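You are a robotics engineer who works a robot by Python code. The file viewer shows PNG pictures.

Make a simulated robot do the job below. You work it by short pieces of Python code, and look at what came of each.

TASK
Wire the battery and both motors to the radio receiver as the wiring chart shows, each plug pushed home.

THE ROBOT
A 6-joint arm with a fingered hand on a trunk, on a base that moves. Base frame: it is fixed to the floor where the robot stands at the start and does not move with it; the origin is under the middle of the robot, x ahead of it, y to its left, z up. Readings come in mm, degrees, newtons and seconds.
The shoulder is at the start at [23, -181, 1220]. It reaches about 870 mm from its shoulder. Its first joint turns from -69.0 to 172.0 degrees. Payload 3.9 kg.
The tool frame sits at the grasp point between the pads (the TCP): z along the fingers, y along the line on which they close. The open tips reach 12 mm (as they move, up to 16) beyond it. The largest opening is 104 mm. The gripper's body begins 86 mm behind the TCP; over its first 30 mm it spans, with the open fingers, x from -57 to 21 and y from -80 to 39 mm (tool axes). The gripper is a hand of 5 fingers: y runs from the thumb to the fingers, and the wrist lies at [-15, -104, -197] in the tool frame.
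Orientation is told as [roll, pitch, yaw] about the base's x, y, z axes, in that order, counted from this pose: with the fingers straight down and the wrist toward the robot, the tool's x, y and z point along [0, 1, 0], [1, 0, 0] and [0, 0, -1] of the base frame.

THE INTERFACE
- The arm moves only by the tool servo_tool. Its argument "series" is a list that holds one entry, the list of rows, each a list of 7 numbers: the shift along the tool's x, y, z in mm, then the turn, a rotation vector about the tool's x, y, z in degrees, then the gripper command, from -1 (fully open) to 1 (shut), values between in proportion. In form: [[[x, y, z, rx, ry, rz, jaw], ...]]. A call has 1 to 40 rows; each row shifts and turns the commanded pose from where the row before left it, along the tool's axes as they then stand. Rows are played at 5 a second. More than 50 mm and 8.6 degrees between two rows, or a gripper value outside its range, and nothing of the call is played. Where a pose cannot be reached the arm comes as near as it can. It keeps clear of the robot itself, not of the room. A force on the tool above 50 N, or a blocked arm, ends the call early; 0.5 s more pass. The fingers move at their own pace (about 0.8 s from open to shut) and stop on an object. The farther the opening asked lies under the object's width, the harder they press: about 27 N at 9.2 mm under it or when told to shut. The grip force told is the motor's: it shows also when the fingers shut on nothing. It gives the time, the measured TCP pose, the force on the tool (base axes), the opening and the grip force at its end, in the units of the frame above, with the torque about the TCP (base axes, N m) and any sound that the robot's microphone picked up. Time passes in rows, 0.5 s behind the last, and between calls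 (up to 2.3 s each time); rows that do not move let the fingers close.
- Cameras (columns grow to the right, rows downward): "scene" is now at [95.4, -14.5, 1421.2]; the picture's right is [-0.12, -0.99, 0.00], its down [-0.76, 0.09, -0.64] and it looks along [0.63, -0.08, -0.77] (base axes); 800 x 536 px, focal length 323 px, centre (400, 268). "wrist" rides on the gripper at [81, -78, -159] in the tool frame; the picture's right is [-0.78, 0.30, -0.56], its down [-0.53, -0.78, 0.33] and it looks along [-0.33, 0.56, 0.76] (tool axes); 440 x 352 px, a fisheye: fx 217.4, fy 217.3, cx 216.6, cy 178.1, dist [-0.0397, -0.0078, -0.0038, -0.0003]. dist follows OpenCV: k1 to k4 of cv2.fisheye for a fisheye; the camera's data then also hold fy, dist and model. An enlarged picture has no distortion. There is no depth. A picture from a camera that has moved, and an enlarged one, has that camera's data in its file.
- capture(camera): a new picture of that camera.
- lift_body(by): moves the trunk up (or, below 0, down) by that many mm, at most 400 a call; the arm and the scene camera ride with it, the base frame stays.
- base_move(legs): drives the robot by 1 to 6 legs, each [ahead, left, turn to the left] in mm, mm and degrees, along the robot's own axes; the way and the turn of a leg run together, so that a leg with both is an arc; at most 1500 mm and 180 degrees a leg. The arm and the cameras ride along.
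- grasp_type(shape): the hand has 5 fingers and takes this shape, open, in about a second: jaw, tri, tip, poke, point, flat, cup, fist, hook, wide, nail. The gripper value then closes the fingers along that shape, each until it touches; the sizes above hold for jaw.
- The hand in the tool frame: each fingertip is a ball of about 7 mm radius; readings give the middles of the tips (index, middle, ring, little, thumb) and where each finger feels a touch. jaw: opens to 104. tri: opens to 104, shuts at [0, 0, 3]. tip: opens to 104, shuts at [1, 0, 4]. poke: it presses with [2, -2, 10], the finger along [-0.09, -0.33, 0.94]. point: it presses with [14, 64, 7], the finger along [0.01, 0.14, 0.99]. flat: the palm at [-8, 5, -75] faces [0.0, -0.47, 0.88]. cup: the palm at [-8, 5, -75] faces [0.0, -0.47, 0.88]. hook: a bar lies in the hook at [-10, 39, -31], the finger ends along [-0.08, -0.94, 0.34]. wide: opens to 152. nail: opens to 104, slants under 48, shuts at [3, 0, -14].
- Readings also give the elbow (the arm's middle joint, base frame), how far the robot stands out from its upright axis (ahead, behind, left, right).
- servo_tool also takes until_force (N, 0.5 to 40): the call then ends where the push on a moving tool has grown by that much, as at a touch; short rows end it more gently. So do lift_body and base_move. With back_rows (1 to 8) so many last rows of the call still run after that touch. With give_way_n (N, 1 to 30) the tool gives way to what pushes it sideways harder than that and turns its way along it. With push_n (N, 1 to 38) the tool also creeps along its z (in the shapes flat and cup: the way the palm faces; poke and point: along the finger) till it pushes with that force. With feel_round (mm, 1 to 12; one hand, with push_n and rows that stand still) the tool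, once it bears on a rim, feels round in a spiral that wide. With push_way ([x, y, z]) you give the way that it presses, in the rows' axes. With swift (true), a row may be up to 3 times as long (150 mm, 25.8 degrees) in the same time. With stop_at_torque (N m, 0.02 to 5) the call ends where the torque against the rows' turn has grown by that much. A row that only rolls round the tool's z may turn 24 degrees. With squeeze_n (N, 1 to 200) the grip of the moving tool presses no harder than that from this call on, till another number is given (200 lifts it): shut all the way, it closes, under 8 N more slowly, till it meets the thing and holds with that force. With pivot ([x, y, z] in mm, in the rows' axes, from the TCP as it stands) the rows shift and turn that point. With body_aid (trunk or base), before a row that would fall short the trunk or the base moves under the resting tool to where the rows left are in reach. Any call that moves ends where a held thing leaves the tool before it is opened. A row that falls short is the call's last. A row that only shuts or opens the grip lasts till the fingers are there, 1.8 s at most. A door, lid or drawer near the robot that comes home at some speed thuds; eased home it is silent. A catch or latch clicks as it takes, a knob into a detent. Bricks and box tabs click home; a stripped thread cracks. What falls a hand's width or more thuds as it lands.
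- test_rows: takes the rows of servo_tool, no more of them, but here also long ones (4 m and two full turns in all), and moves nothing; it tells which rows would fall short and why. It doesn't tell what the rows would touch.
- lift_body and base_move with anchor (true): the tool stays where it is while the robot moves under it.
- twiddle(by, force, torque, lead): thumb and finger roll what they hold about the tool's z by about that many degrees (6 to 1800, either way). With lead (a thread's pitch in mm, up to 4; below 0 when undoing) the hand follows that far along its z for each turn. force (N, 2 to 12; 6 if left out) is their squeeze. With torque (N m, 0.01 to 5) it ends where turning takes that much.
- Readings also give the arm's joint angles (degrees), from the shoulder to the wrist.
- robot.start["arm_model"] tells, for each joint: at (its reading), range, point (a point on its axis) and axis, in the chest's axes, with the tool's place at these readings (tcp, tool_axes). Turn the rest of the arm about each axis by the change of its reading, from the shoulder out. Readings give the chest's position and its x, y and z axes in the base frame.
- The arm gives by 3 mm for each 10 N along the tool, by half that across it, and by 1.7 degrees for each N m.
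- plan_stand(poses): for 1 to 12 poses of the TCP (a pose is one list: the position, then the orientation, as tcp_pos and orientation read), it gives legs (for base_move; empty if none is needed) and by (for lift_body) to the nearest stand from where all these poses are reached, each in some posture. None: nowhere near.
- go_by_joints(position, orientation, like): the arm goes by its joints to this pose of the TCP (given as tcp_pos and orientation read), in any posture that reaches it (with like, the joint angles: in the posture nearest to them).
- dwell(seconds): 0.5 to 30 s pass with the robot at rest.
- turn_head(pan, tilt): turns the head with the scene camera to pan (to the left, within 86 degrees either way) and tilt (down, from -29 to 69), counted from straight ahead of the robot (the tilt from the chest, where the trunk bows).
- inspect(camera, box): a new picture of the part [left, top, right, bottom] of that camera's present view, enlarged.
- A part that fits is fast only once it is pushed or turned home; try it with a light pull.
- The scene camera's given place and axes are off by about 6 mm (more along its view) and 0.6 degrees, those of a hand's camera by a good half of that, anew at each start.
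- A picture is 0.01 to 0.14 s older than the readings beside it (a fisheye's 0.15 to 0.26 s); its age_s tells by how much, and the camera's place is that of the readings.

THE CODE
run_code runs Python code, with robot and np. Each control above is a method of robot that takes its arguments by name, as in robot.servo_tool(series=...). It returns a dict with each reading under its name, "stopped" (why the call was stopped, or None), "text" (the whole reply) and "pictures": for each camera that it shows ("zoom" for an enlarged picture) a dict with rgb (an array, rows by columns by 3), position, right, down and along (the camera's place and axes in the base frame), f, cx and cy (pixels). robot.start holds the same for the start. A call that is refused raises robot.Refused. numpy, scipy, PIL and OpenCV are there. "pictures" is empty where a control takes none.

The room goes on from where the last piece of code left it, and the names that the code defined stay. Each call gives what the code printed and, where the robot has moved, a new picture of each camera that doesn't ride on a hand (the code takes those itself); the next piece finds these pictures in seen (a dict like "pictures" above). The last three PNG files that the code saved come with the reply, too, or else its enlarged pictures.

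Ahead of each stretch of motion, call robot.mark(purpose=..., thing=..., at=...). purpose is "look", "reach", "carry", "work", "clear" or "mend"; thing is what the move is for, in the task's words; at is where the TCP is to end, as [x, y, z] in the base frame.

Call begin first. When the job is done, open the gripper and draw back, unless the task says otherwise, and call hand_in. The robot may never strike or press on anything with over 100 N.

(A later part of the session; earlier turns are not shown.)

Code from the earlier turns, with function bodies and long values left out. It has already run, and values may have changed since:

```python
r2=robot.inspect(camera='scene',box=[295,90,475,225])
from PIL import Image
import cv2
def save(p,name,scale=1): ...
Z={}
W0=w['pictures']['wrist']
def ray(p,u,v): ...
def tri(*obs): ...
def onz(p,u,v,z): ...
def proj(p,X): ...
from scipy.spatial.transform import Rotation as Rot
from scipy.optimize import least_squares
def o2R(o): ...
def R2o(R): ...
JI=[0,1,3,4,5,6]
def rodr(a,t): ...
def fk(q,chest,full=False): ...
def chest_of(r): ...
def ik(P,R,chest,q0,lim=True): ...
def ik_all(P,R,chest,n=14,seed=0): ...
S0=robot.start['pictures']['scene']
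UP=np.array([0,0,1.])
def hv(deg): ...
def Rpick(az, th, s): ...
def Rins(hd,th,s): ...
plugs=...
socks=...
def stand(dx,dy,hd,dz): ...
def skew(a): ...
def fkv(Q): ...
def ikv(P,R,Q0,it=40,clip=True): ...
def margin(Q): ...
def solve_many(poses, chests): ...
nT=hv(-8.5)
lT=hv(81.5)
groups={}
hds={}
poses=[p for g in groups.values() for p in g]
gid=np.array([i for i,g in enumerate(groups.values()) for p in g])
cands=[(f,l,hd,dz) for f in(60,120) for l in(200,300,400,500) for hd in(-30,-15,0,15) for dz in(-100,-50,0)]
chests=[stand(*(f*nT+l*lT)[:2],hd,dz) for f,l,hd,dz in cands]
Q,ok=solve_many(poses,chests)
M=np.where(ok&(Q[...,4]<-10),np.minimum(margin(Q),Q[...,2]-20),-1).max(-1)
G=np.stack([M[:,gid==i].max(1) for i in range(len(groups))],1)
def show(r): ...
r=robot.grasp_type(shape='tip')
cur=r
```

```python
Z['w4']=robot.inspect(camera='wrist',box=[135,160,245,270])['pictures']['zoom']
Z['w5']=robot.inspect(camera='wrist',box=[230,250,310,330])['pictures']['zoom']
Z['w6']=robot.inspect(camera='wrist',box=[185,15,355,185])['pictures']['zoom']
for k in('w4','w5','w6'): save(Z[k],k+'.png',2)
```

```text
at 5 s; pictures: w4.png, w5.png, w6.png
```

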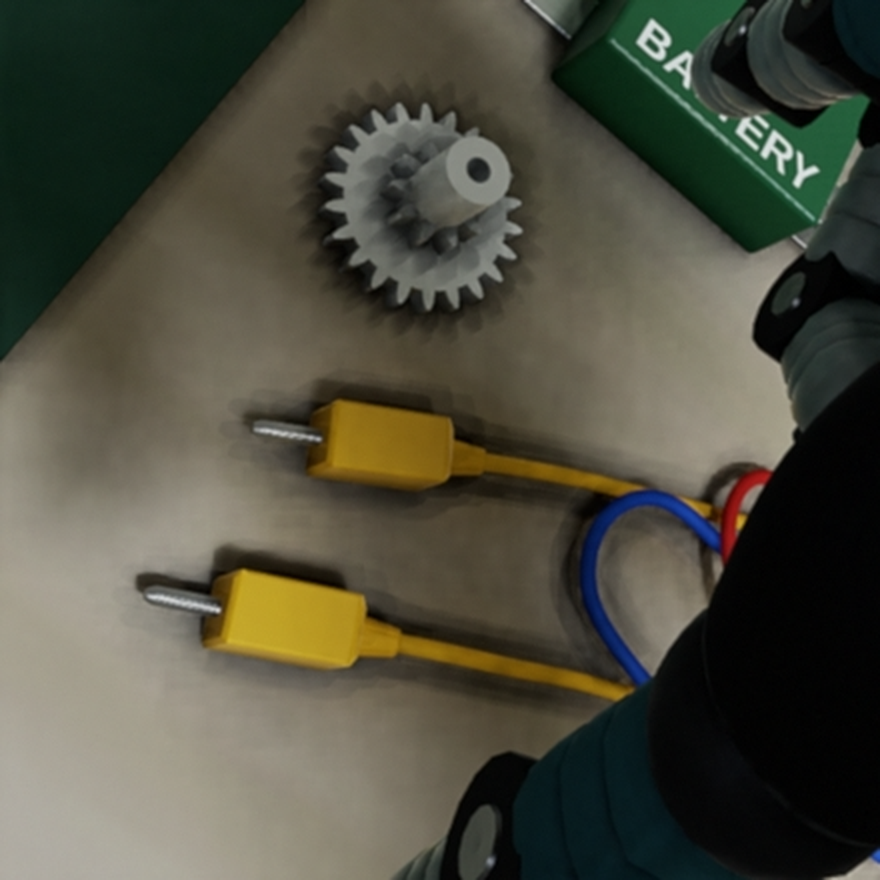

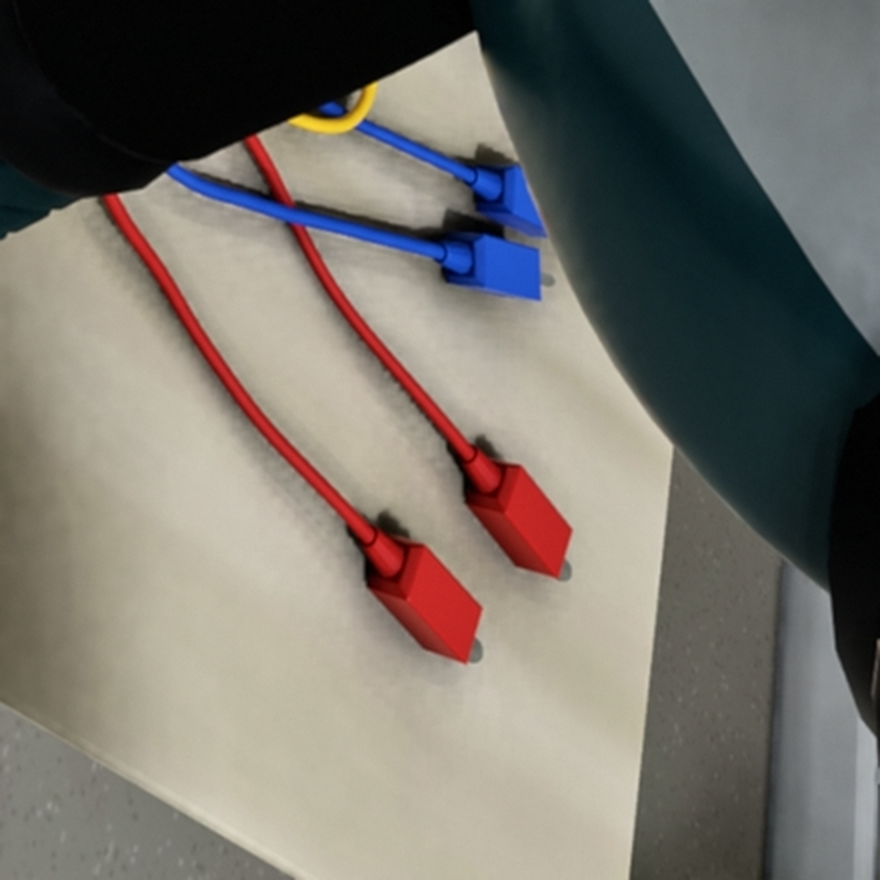

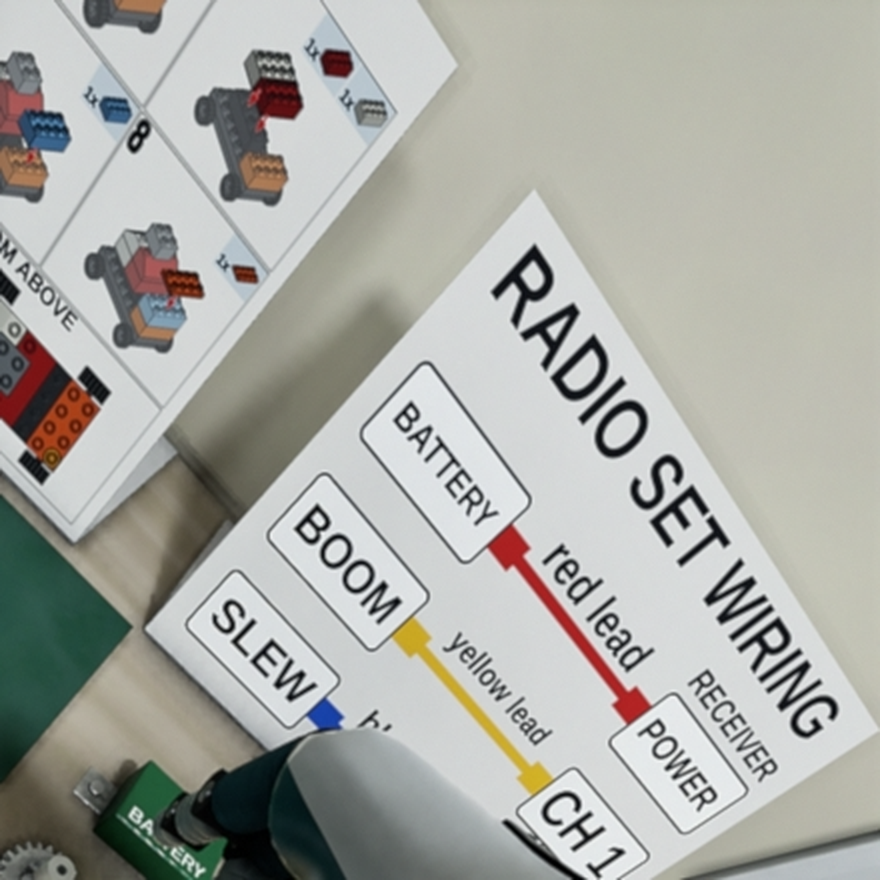

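```python
Z['i']=robot.inspect(camera='scene',box=[190,85,470,272])['pictures']['zoom']
save(Z['i'],'i.png')
Z['ch0']=r2['pictures']['zoom']
save(Z['s1'],'s1.png',2)
```

```text
at 5 s; pictures: i.png, s1.png
```

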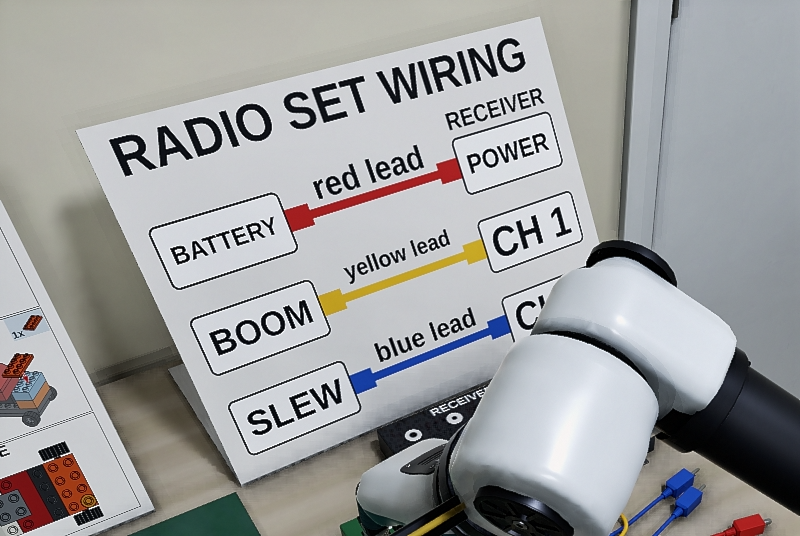

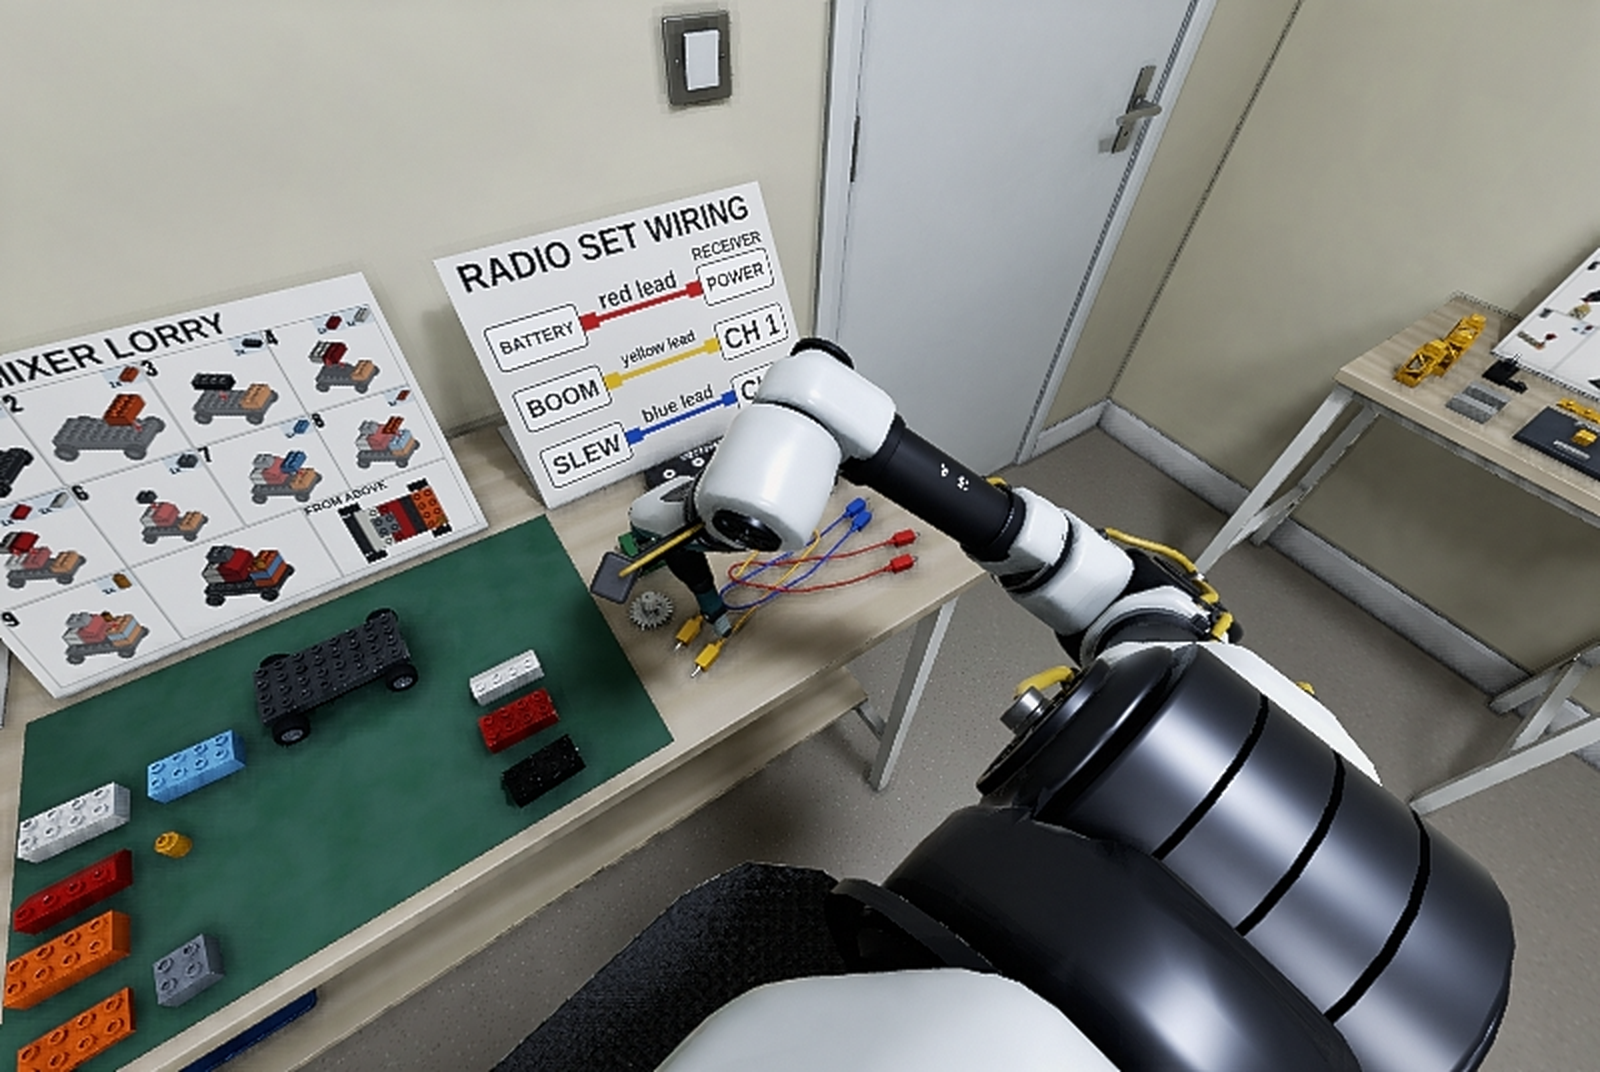

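```python
OBS={}
def ob(name,*l):
    for k,u,v in l: OBS.setdefault(name,[]).append((k,u,v))
def h2(k,u,v): return (k,(u+.5)/2-.5,(v+.5)/2-.5)
ob('power',('c',189,131),('w1',288,206),('i',413,435))
ob('ch1',('c',326.5,133.5),('w1',320,241.5),('i',455,418))
ob('ch2',('c',458,136.5),('w1',350,274))
ob('ch3',('c',590,139.5),('w1',378.5,305))
ob('slew',('c',336.5,327),('w1',279,271.5),('d',647.5,149))
ob('boom',('c',757,337),('w1',376.5,371),('w2',411,98),('e',357,159))
ob('bat',('d',246,139.5),('w1',169,161))
ob('gear',('a',168,128),('w1',27,118),('g',236.5,273.5),h2('w4',478,170),('d',41,346))
ob('rn_tip',('b',560,452),('w2',231,359),('f',592,353))
ob('rf_tip',('b',650,372),('w2',313,359),('f',600,255))
ob('bn_tip',('b',560,199),('w2',348,250),('f',414,155))
ob('bf_tip',('b',582,151),('w2',378,240),('f',397,109))
ob('rn_boot',('b',406,423),('w2',162,280),('f',461,397),h2('w5',369,537))
ob('rf_boot',('b',501,340),('w2',256,283),('f',470,291),h2('w5',469,456))
ob('bn_boot',('b',413,230),('w2',263,201),('f',329,241),h2('w5',443,252))
ob('bf_boot',('b',430,170),('w2',299,185),('f',298,184),h2('w5',475,178))
ob('yn_tip',('a',108,439),('g',369,529),h2('w4',144,594))
ob('yf_tip',('a',129,339),('g',320,446),h2('w4',253,427))
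ob('yn_boot',('a',276,389),('g',467,417),h2('w4',400,643))
ob('yf_boot',('a',287,282),h2('w4',485,462))
ob('chart_tl',('ch0',91,36),('i',76,130),h2('w6',534,189))
ob('chart_tr',('ch0',744,41),('i',540,17),h2('w6',877,730))
ob('chart_bl',('ch0',128,502),('i',241,484),h2('w6',146,628),('ch',286,409),('w1',192,95))
ob('mat_far',('ch',272,418),('i',236,492),h2('w6',131,627),('w1',184,93))
ob('mat_near',('u',183,73),h2('s1',673,743),h2('w3',204,493))
ob('lorry_br',('ch',138,390),('i',155,509),h2('w6',76,541))
def iswrist(k): return k.startswith('w')
def corr(p,e):
    Rc=np.c_[p['right'],p['down'],p['along']]
    u_,_,vt_=np.linalg.svd(Rc);Rc=u_@vt_
    q=dict(p);q['position']=np.array(p['position'])+Rc@e[:3]
    Rn=Rc@Rot.from_rotvec(np.radians(e[3:6])).as_matrix()
    q['right'],q['down'],q['along']=Rn.T
    return q
ERR=dict(s=np.zeros(6),w=np.zeros(6))
def C(k):
    p=Z[k]; return corr(p,ERR['w' if iswrist(k) else 's'])
KNOWN={}  # name -> (xyz, sigma)
def bundle(extra=None,verbose=True):
    names=list(OBS)
    X0=[KNOWN[n][0] if n in KNOWN else tri(*[(C(k),u,v) for k,u,v in OBS[n]])[0] for n in names]
    def res(x,lab=False):
        cams={k:corr(Z[k],x[6:12] if iswrist(k) else x[:6]) for k in set(o[0] for n in names for o in OBS[n])}
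        X=dict(zip(names,x[12:].reshape(-1,3)));out=[];L=[]
        for n in names:
            for k,u,v in OBS[n]:
                o,d=ray(cams[k],u,v);w=X[n]-o;dist=np.linalg.norm(w)
                e=np.cross(w,d);sig=np.hypot(0.5,dist*1.0/Z[k]['f'])
                out+=list(e/sig);L.append((n,k,np.linalg.norm(e)))
            if n in KNOWN: out+=list((X[n]-KNOWN[n][0])/KNOWN[n][1])
        out+=list(x[:6]/[5,5,8,.5,.5,.5])+list(x[6:12]/[3,3,4,.3,.3,.3])
        if extra: out+=list(extra(X))
        return L if lab else np.array(out)
    s=least_squares(res,np.r_[ERR['s'],ERR['w'],np.ravel(X0)],loss='soft_l1')
    ERR['s']=s.x[:6];ERR['w']=s.x[6:12]
    X=dict(zip(names,s.x[12:].reshape(-1,3)))
    cov=np.linalg.inv(s.jac.T@s.jac);sd=np.sqrt(np.diag(cov))
    if verbose:
        with np.printoptions(precision=2): print('scene',ERR['s'],sd[:6],'\nwrist',ERR['w'],sd[6:12])
        L=res(s.x,True)
        for i,n in enumerate(names): print(n,X[n],sd[12+3*i:15+3*i],[(k,round(float(e),1)) for m,k,e in L if m==n])
    return X
def extra(X):
    o=[]
    zs=np.array([X[n][2] for n in('power','ch1','ch2','ch3')]);o+=list((zs-zs.mean())/.2)
    o.append((X['slew'][2]-X['boom'][2])/.2)
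    o.append((X['mat_far'][2]-X['mat_near'][2])/.5)
    o.append((X['chart_tl'][2]-X['chart_tr'][2])/.7)
    zs=np.array([X[n][2] for n in X if n.endswith('_tip') or n.endswith('_boot')]);o+=list((zs-zs.mean())/.8)
    return o
X=bundle(extra)
```

```text
scene [9.8  1.57 3.5  0.59 0.49 0.31] [2.55 2.98 3.16 0.16 0.18 0.08] 
wrist [ 3.64 -0.09  1.86 -0.26  0.08 -0.02] [2.45 1.59 2.92 0.16 0.18 0.06]
power [758.4 -22.4 830.7] [1.5 0.7 4.3] [('c', 0.2), ('w1', 0.6), ('i', 0.3)]
ch1 [751.8 -63.9 830.7] [1.5 0.8 4.3] [('c', 0.1), ('w1', 0.6), ('i', 0.3)]
ch2 [ 745.6 -103.4  830.7] [1.7 0.8 4.3] [('c', 0.0), ('w1', 0.4)]
ch3 [ 739.3 -143.1  830.6] [1.7 0.8 4.3] [('c', 0.1), ('w1', 0.7)]
slew [668.5 -59.1 832.1] [2.5 0.6 4.7] [('c', 0.1), ('w1', 0.5), ('d', 0.1)]
boom [ 649.9 -177.2  832.1] [2.5 0.8 4.7] [('c', 0.1), ('w1', 0.0), ('w2', 0.6), ('e', 0.1)]
bat [688.8  54.6 829.7] [3.3 1.  5.1] [('d', 0.1), ('w1', 0.5)]
gear [614.7 108.9 832.8] [0.9 0.6 4.1] [('a', 0.3), ('w1', 0.1), ('g', 0.1), ('w4', 0.5), ('d', 0.1)]
rn_tip [ 461.3 -172.1  809.7] [0.7 0.7 4. ] [('b', 0.1), ('w2', 0.5), ('f', 0.3)]
rf_tip [ 484.7 -204.1  809.7] [0.8 0.8 4. ] [('b', 0.4), ('w2', 0.8), ('f', 0.1)]
bn_tip [ 552.3 -192.2  809.3] [0.8 0.7 4. ] [('b', 0.2), ('w2', 0.3), ('f', 0.4)]
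bf_tip [ 570.2 -203.3  809.3] [0.8 0.7 4. ] [('b', 0.1), ('w2', 0.2), ('f', 0.2)]
rn_boot [ 476.6 -130.   809.3] [0.7 0.6 4. ] [('b', 0.2), ('w2', 0.3), ('f', 0.2), ('w5', 0.5)]
rf_boot [ 502.2 -163.1  809.3] [0.7 0.7 4. ] [('b', 0.2), ('w2', 0.4), ('f', 0.2), ('w5', 0.6)]
bn_boot [ 545.5 -144.7  809.6] [0.7 0.6 4. ] [('b', 0.3), ('w2', 0.3), ('f', 0.1), ('w5', 0.2)]
bf_boot [ 568.3 -154.3  809.7] [0.7 0.7 4. ] [('b', 0.3), ('w2', 0.5), ('f', 0.4), ('w5', 0.3)]
yn_tip [517.  127.1 809.3] [0.7 0.7 4. ] [('a', 0.5), ('g', 1.1), ('w4', 0.3)]
yf_tip [552.7 122.2 809.6] [0.7 0.7 4. ] [('a', 0.2), ('g', 0.4), ('w4', 0.2)]
yn_boot [528.5  78.  809.7] [0.7 0.7 4. ] [('a', 0.3), ('g', 0.1), ('w4', 0.3)]
yf_boot [568.6  75.2 809.6] [0.9 0.7 4. ] [('a', 0.4), ('w4', 0.5)]
chart_tl [ 976.6   96.4 1067.4] [2.8 1.  4.3] [('ch0', 0.1), ('i', 0.2), ('w6', 0.8)]
chart_tr [ 920.2 -318.1 1067.3] [2.5 1.7 4.3] [('ch0', 0.1), ('i', 0.4), ('w6', 0.6)]
chart_bl [827.9 116.7 808. ] [2.1 0.8 4.6] [('ch0', 0.3), ('i', 0.5), ('w6', 1.3), ('ch', 0.2), ('w1', 0.4)]
mat_far [828.1 124.1 802.7] [2.1 0.9 4.5] [('ch', 0.2), ('i', 0.8), ('w6', 0.8), ('w1', 0.6)]
mat_near [476.  179.  802.6] [1.3 1.3 4.5] [('u', 1.2), ('s1', 2.6), ('w3', 0.6)]
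lorry_br [850.4 186.  808. ] [3. 1. 5.] [('ch', 0.4), ('i', 0.2), ('w6', 2.0)]
at 5 s; pictures: none, as the robot has not moved
```

```python
from scipy import ndimage as ndi
from scipy.spatial import ConvexHull
def projv(p,Xs):
    q=np.atleast_2d(np.array(Xs,float))-np.array(p['position'])
    c=np.c_[q@p['right'],q@p['down'],q@p['along']]
    if p.get('model')=='fisheye':
        r=np.hypot(c[:,0],c[:,1]);th=np.arctan2(r,c[:,2]);k=p['dist']
        td=th*(1+k[0]*th**2+k[1]*th**4+k[2]*th**6+k[3]*th**8)
        return np.c_[p['cx']+p['f']*td*c[:,0]/r,p['cy']+p['fy']*td*c[:,1]/r]
    return np.c_[p['cx']+p['f']*c[:,0]/c[:,2],p['cy']+p['f']*c[:,1]/c[:,2]]
def cmask(rgb,col):
    hsv=cv2.cvtColor(np.ascontiguousarray(rgb).astype(np.uint8),cv2.COLOR_RGB2HSV).astype(int);H,S,V=hsv[...,0],hsv[...,1],hsv[...,2]
    if col=='r': return ((H<8)|(H>170))&(S>140)&(V>45)
    if col=='b': return (H>102)&(H<125)&(S>150)&(V>50)
    if col=='y': return (H>15)&(H<33)&(S>165)&(V>60)
def sdf(m): return np.where(m,-(ndi.distance_transform_edt(m)-.5),ndi.distance_transform_edt(~m)-.5)
DIM=dict(L=26.,W=15.,H=15.,Lb=8.,Lp=dict(r=10.,b=14.,y=14.),rp=dict(r=2.8,b=1.9,y=1.9))
def boxpts(L,W,H,c=0.6):
    P=[]
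    for a in(-1,1):
        for b in(-1,1):
            for d in(-1,1):
                P+=[[a*L/2,b*(W/2-c),d*(H/2-c)],[a*(L/2-c),b*W/2,d*(H/2-c)],[a*(L/2-c),b*(W/2-c),d*H/2]]
    return np.array(P)
def outline(p,c,R,dims=None,n=80):
    L,W,H=dims or (DIM['L'],DIM['W'],DIM['H'])
    uv=projv(p,c+boxpts(L,W,H)@R.T);hv_=uv[ConvexHull(uv).vertices]
    cen=projv(p,c)[0];ang=np.linspace(0,2*np.pi,n,endpoint=False);D=np.c_[np.cos(ang),np.sin(ang)]
    eq=ConvexHull(hv_).equations;den=D@eq[:,:2].T;num=-(eq[:,:2]@cen+eq[:,2])
    t=np.where(den>1e-9,num/np.maximum(den,1e-9),np.inf).min(1)
    return cen+D*t[:,None]
def Rlie(az): a=hv(az);return np.c_[a,np.cross(UP,a),UP]
def draw(k,items,name,scale=2,pts=(),crop=None):
    p=C(k);im=cv2.resize(np.ascontiguousarray(Z[k]['rgb']).astype(np.uint8),None,fx=scale,fy=scale,interpolation=cv2.INTER_CUBIC)
    T=lambda uv:tuple(int(round(((x+.5)*scale-.5)*8)) for x in uv)
    for col,c,R in items:
        L,W,H=DIM['L'],DIM['W'],DIM['H']
        cs=np.array([[a*L/2,b*W/2,d*H/2] for a in(-1,1) for b in(-1,1) for d in(-1,1)]);uv=projv(p,c+cs@R.T)
        for i in range(8):
            for j in range(i):
                if bin(i^j).count('1')==1: cv2.line(im,T(uv[i]),T(uv[j]),(0,255,0),1,cv2.LINE_AA,3)
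        ax=projv(p,[c-R[:,0]*(L/2+DIM['Lb']),c-R[:,0]*L/2,c+R[:,0]*L/2,c+R[:,0]*(L/2+DIM['Lp'][col])])
        cv2.line(im,T(ax[0]),T(ax[1]),(0,255,255),1,cv2.LINE_AA,3);cv2.line(im,T(ax[2]),T(ax[3]),(255,0,255),1,cv2.LINE_AA,3)
    for P,rad in pts:
        uv=projv(p,P)[0];d=(np.array(P)-p['position'])@p['along']
        cv2.circle(im,T(uv),int(8*scale*rad*p['f']/d),(255,128,0),1,cv2.LINE_AA,3)
    if crop: im=im[crop[1]*scale:crop[3]*scale,crop[0]*scale:crop[2]*scale]
    Image.fromarray(im).save(name)
def fit_lying(col,views,c0,az0,free_dims=False,z=None):
    S={k:sdf(cmask(Z[k]['rgb'],col)) for k in views};cams={k:C(k) for k in views}
    def res(x):
        dims=tuple(x[4:7]) if free_dims else None;o=[]
        c=x[:3].copy()
        for k in views:
            uv=outline(cams[k],c,Rlie(x[3]),dims);mm=np.linalg.norm(c-cams[k]['position'])/cams[k]['f']
            o+=list(ndi.map_coordinates(S[k],[uv[:,1],uv[:,0]],order=1,mode='nearest')*mm)
        if z is not None: o.append((x[2]-z)*30)
        return np.array(o)
    x0=np.r_[c0,az0,[DIM['L'],DIM['W'],DIM['H']]] if free_dims else np.r_[c0,az0]
    s=least_squares(res,x0,loss='cauchy',f_scale=1.5);s=least_squares(res,s.x,loss='cauchy',f_scale=.4)
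    return s.x,np.median(np.abs(s.fun))
PL={}
for n,views in dict(rn=['b','f','w2','w5'],rf=['b','f','w2','w5'],yn=['a','g','w4'],yf=['a','g','w4'],bn=['b','f','w2','w5'],bf=['b','f','w2']).items():
    d=X[n+'_tip']-X[n+'_boot'];az=np.degrees(np.arctan2(d[1],d[0]));c=X[n+'_boot']+hv(az)*21
    x,e=fit_lying(n[0],views,c,az,n[0]!='b');print(n,x,round(e,2),'boot',((x[:3]-X[n+'_boot'])@hv(x[3])).round(1),'tip',((X[n+'_tip']-x[:3])@hv(x[3])).round(1),round(az,1));PL[n]=(x[:3],x[3])
draw('f',[(n[0],c,Rlie(a)) for n,(c,a) in PL.items()],'o1.png',2)
```

```text
rn [ 469.3 -151.4  808.8 -108.8   25.4   13.2   12.9] 0.24 boot 22.6 tip 22.2 -110.1
rf [ 494.  -184.   808.8 -111.4   25.5   13.4   12.5] 0.25 boot 22.5 tip 22.1 -113.1
yn [523.7 100.4 809.  102.9  25.9  12.5  14.2] 0.15 boot 22.9 tip 27.5 103.1
yf [561.7  96.9 809.4 109.8  25.6  13.3  13.1] 0.16 boot 22.7 tip 26.9 108.7
bn [ 551.1 -165.9  808.5  -83.1] 0.61 boot 21.8 tip 26.3 -81.8
bf [ 569.  -176.3  807.9  -87.5] 0.52 boot 22.0 tip 27.0 -87.7
at 5 s; pictures: o1.png
```

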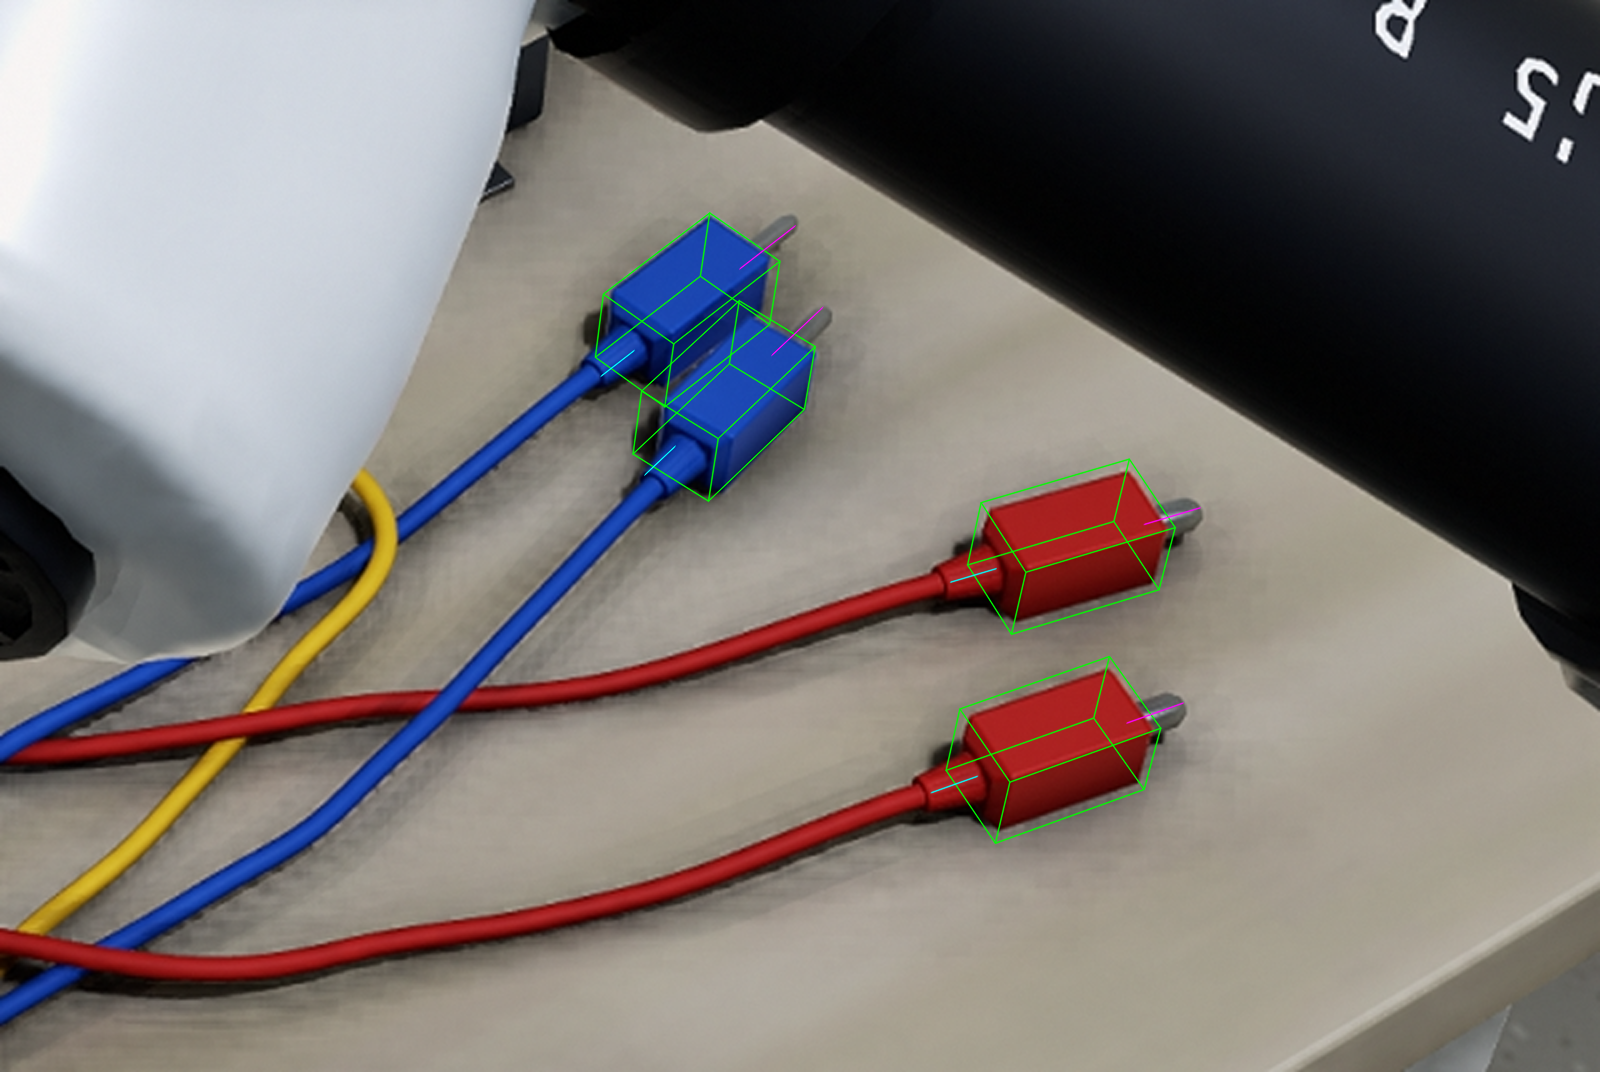

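```python
DIM.update(L=25.6,W=13.2,H=13.2,Lb=9.9,Lp=dict(r=9.5,b=14.4,y=14.4))
for n,views in dict(rn=['b','f','w2','w5'],rf=['b','f','w2','w5'],yn=['a','g','w4'],yf=['a','g','w4'],bn=['b','f','w2','w5'],bf=['b','f','w2']).items():
    x,e=fit_lying(n[0],views,*PL[n]);print(n,x,round(e,2));PL[n]=(x[:3],x[3])
def pose_of(r): return np.array(r['tcp_pos'],float),o2R(r['orientation'])
def ikw(P,R,r,q0=None):
    cp,cR=chest_of(r)
    q0=np.array(r['joint angles'])[JI] if q0 is None else np.array(q0,float)
    Q,e=ikv((cR.T@(P-cp))[None],(cR.T@R)[None],q0[None],60);return Q[0],e[0]
def fkw(q,r):
    cp,cR=chest_of(r);p,R,ax,pt=fkv(np.array(q,float)[None]);return cp+cR@p[0],cR@R[0],cp+pt[0]@cR.T
HAND=dict(tcp=([0,0,3],7),idx=([1,58,3],8),thumb=([0,-58,2],8),little=([-48,25,-35],10),cam=([88,-88,-172],32),wrist=([-15,-104,-197],55))
TH=40
Rg=Rpick(PL['rn'][1],TH,-1)
Ph=PL['rn'][0]+UP*75-hv(PL['rn'][1])*20
q1,e=ikw(Ph,Rg,cur,[0,15,95,-40,-65,5]);print(q1,e,Ph,R2o(Rg))
q0=np.array(cur['joint angles'])[JI]
for s in np.linspace(0,1,13):
    p,R,pt=fkw(q0+(q1-q0)*s,cur)
    print(round(s,2),p,{k:int((p+R@np.array(c))[2]-rad) for k,(c,rad) in HAND.items()},pt[-1])
# the other branch
for q in ([0,30,110,-170,75,-170],[0,30,110,160,75,-170]): print(ikw(Ph,Rg,cur,q))
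def rows_to(P0,R0_,P1,R1,jaw,n=None,step=40,astep=8):
    rv=Rot.from_matrix(R0_.T@R1).as_rotvec()
    n=n or max(1,int(np.ceil(max(np.linalg.norm(P1-P0)/step,np.degrees(np.linalg.norm(rv))/astep))))
    rows=[];R=R0_
    for i in range(n):
        rows.append(list(R.T@(P1-P0)/n)+list(np.degrees(rv)/n)+[jaw]);R=R@Rot.from_rotvec(rv/n).as_matrix()
    return [[float(x) for x in r_] for r_ in rows]
print(robot.test_rows(series=[rows_to(*pose_of(cur),Ph,Rg,-1)])['text'])
```

```text
rn [ 469.4 -151.3  808.8 -108.9] 0.23
rf [ 494.1 -184.1  808.6 -112.1] 0.24
yn [523.6 100.5 809.1 103.7] 0.17
yf [561.7  96.9 809.4 109.8] 0.17
bn [ 549.4 -166.1  808.9  -80.1] 0.33
bf [ 569.7 -176.5  809.   -87.1] 0.2
[-10.   26.8 119.8 -30.  -86.5   8.1] 1.781502360566351e-13 [ 475.8 -132.4  883.8] [-50.    0.  -18.9]
0.0 [530.8 114.6 940.1] {'tcp': 930, 'idx': 929, 'thumb': 930, 'little': 965, 'cam': 1079, 'wrist': 1081} [ 459.2  100.6 1093.3]
0.08 [543.4 184.9 965.1] {'tcp': 955, 'idx': 958, 'thumb': 952, 'little': 969, 'cam': 1120, 'wrist': 1078} [ 459.3  116.  1095.5]
0.17 [ 550.3  239.1 1013.8] {'tcp': 1004, 'idx': 1005, 'thumb': 1003, 'little': 991, 'cam': 1159, 'wrist': 1075} [ 458.6  127.  1102.3]
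0.25 [ 556.1  266.1 1078.2] {'tcp': 1070, 'idx': 1064, 'thumb': 1075, 'little': 1029, 'cam': 1185, 'wrist': 1072} [ 458.4  131.5 1112.1]
0.33 [ 564.4  259.6 1145.8] {'tcp': 1139, 'idx': 1124, 'thumb': 1153, 'little': 1077, 'cam': 1188, 'wrist': 1067} [ 459.3  128.4 1122.3]
0.42 [ 576.3  219.9 1201.9] {'tcp': 1196, 'idx': 1173, 'thumb': 1218, 'little': 1127, 'cam': 1166, 'wrist': 1062} [ 461.6  117.6 1130. ]
0.5 [ 590.1  154.  1233.6] {'tcp': 1229, 'idx': 1202, 'thumb': 1253, 'little': 1168, 'cam': 1121, 'wrist': 1055} [ 464.9  100.2 1132.4]
0.58 [ 601.5   73.6 1232.6] {'tcp': 1228, 'idx': 1203, 'thumb': 1249, 'little': 1190, 'cam': 1064, 'wrist': 1046} [ 468.4   78.2 1127.3]
0.67 [ 605.    -7.1 1197.3] {'tcp': 1192, 'idx': 1175, 'thumb': 1205, 'little': 1185, 'cam': 1006, 'wrist': 1035} [ 470.7   54.3 1113.5]
0.75 [ 595.7  -75.  1133.1] {'tcp': 1127, 'idx': 1120, 'thumb': 1130, 'little': 1150, 'cam': 959, 'wrist': 1021} [ 470.3   31.5 1091.4]
0.83 [ 570.8 -120.6 1050.7] {'tcp': 1043, 'idx': 1044, 'thumb': 1039, 'little': 1089, 'cam': 926, 'wrist': 1005} [ 466.    12.5 1062.3]
0.92 [ 529.9 -139.5  963.3] {'tcp': 955, 'idx': 958, 'thumb': 949, 'little': 1012, 'cam': 907, 'wrist': 987} [ 457.1   -0.8 1028.8]
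1.0 [ 475.9 -132.4  883.8] {'tcp': 874, 'idx': 873, 'thumb': 874, 'little': 933, 'cam': 894, 'wrist': 966} [443.4  -7.3 993.8]
(array([ -10. ,   63.9,  126.9, -164. ,   98. , -153.9]), np.float64(82.5190957838546))
(array([ -10.1,   63.5,  128. ,  164. ,   99. , -154. ]), np.float64(105.26511569238232))
would fall short: row 6, 7 (row 6: joint 4 at its end (1 is at the shoulder); short by 23.0 mm and 5.0 degrees; another posture of the arm reaches the last pose; with body_aid the robot looks for a place from which the rows are in reach)
fingertips at the last pose, as now bent (base frame): [[531.0, -151.0, 883.0], [482.0, -104.0, 920.0], [476.0, -107.0, 937.0], [474.0, -110.0, 950.0], [420.0, -113.0, 884.0]]
at 5 s; pictures: scene
```

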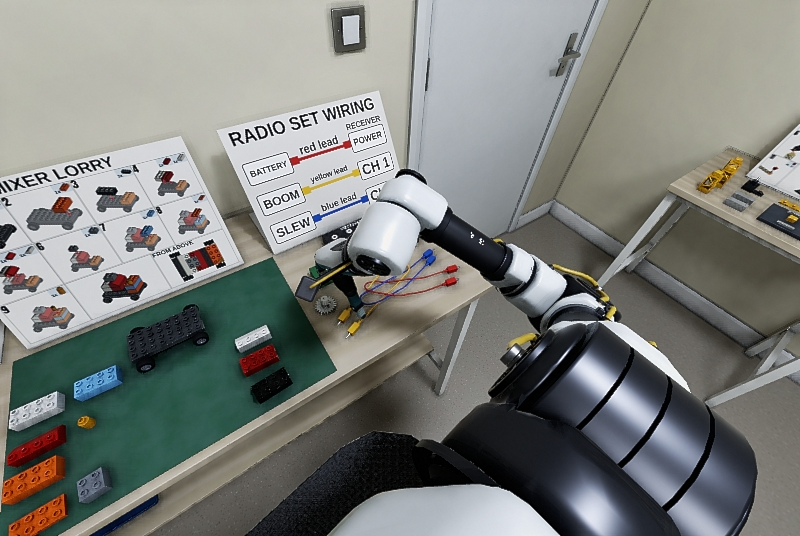

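```python
Ph=PL['rn'][0]+UP*105-hv(PL['rn'][1])*10
q1,e=ikw(Ph,Rg,cur,q1);like=np.zeros(7);like[JI]=q1
robot.mark(purpose='reach',thing='red lead plug',at=[float(x) for x in PL['rn'][0]])
try:
    cur=robot.go_by_joints(position=[float(x) for x in Ph],orientation=[float(x) for x in R2o(Rg)],like=[float(x) for x in like]);print(cur['text'])
    Z['w7']=robot.capture(camera='wrist')['pictures']['wrist'];save(Z['w7'],'w.png',2)
except robot.Refused as ex: print('refused',ex)
```

```text
t: 12.2
tcp_pos: [473.8, -142.6, 914.3]
orientation: [-50.1, 0.2, -18.9]
contact_force: [0.1, 0.9, 0.5]
torque: [0.03, 0.0, 0.0]
width: 103.9
grasp_force: 0.1
shape: tip
fingertips: [[-0.4, 58.1, 2.1], [-8.6, -4.1, -47.9], [-25.0, -7.2, -54.9], [-36.1, -7.5, -62.7], [0.5, -60.3, 1.9]]
joint angles: [-10.0, 33.1, 0.0, 124.4, -24.7, -92.2, 8.7]
elbow: [138.9, -15.5, 942.3]
trunk travel left (down, up): [-325.0, 132.0]
robot x, y, heading: [153.1, 347.9, -0.8]
stands out: [393.0, 287.0, 284.0, 517.0]
chest position: [131.4, 344.6, 1219.7]
chest axes: [[0.9988, -0.0114, -0.0475], [0.0115, 0.9999, 0.0032], [0.0474, -0.0037, 0.9989]]
head pan, tilt: [-42.0, 48.0]
at 12 s; pictures: scene, w.png
```

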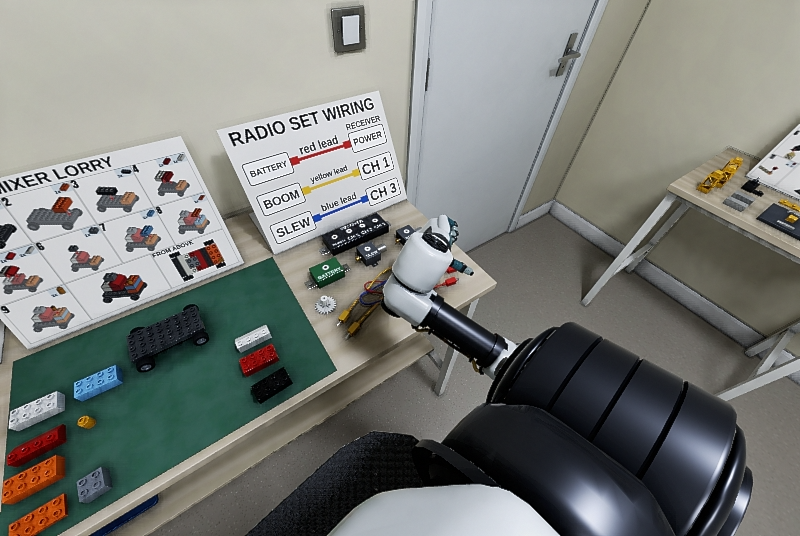

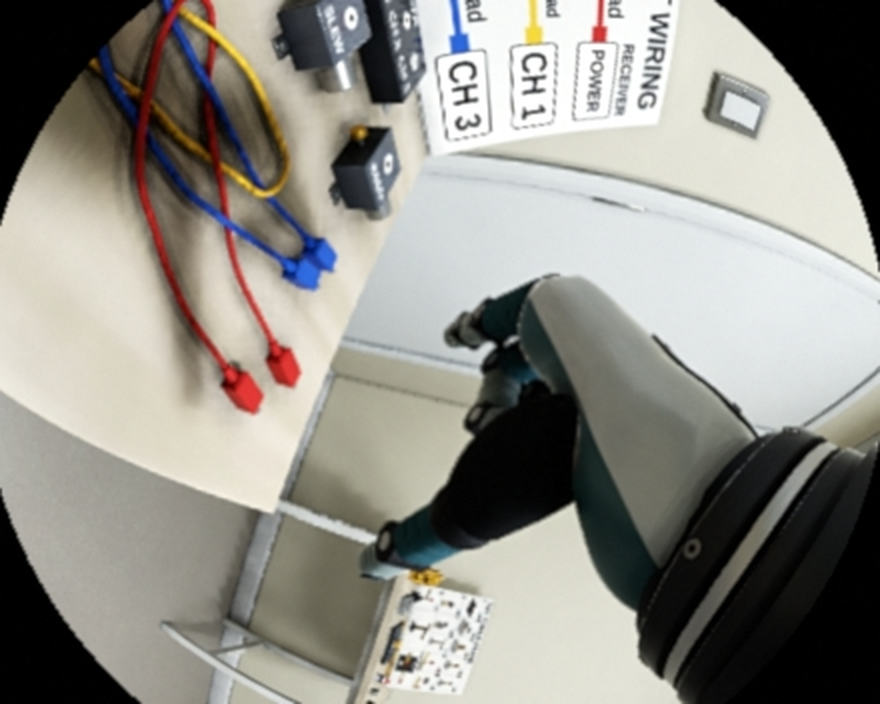

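```python
Z['w8']=robot.inspect(camera='wrist',box=[90,110,190,215])['pictures']['zoom']
Z['w9']=robot.inspect(camera='wrist',box=[125,0,235,115])['pictures']['zoom']
Z['j']=robot.inspect(camera='scene',box=[295,205,420,295])['pictures']['zoom']
draw('w8',[(n[0],c,Rlie(a)) for n,(c,a) in PL.items() if n[0]!='y'],'o1.png',2,pts=[(X[n+'_boot'],2) for n in('rn','rf','bn','bf')])
draw('w9',[],'o2.png',2,pts=[(X[n],1) for n in('slew','boom','ch1','ch2','ch3')])
draw('j',[],'o3.png',2,pts=[(X[n],1) for n in('slew','boom','ch1','ch2','ch3','power','bat','gear')])
```

```text
at 12 s; pictures: o1.png, o2.png, o3.png
```

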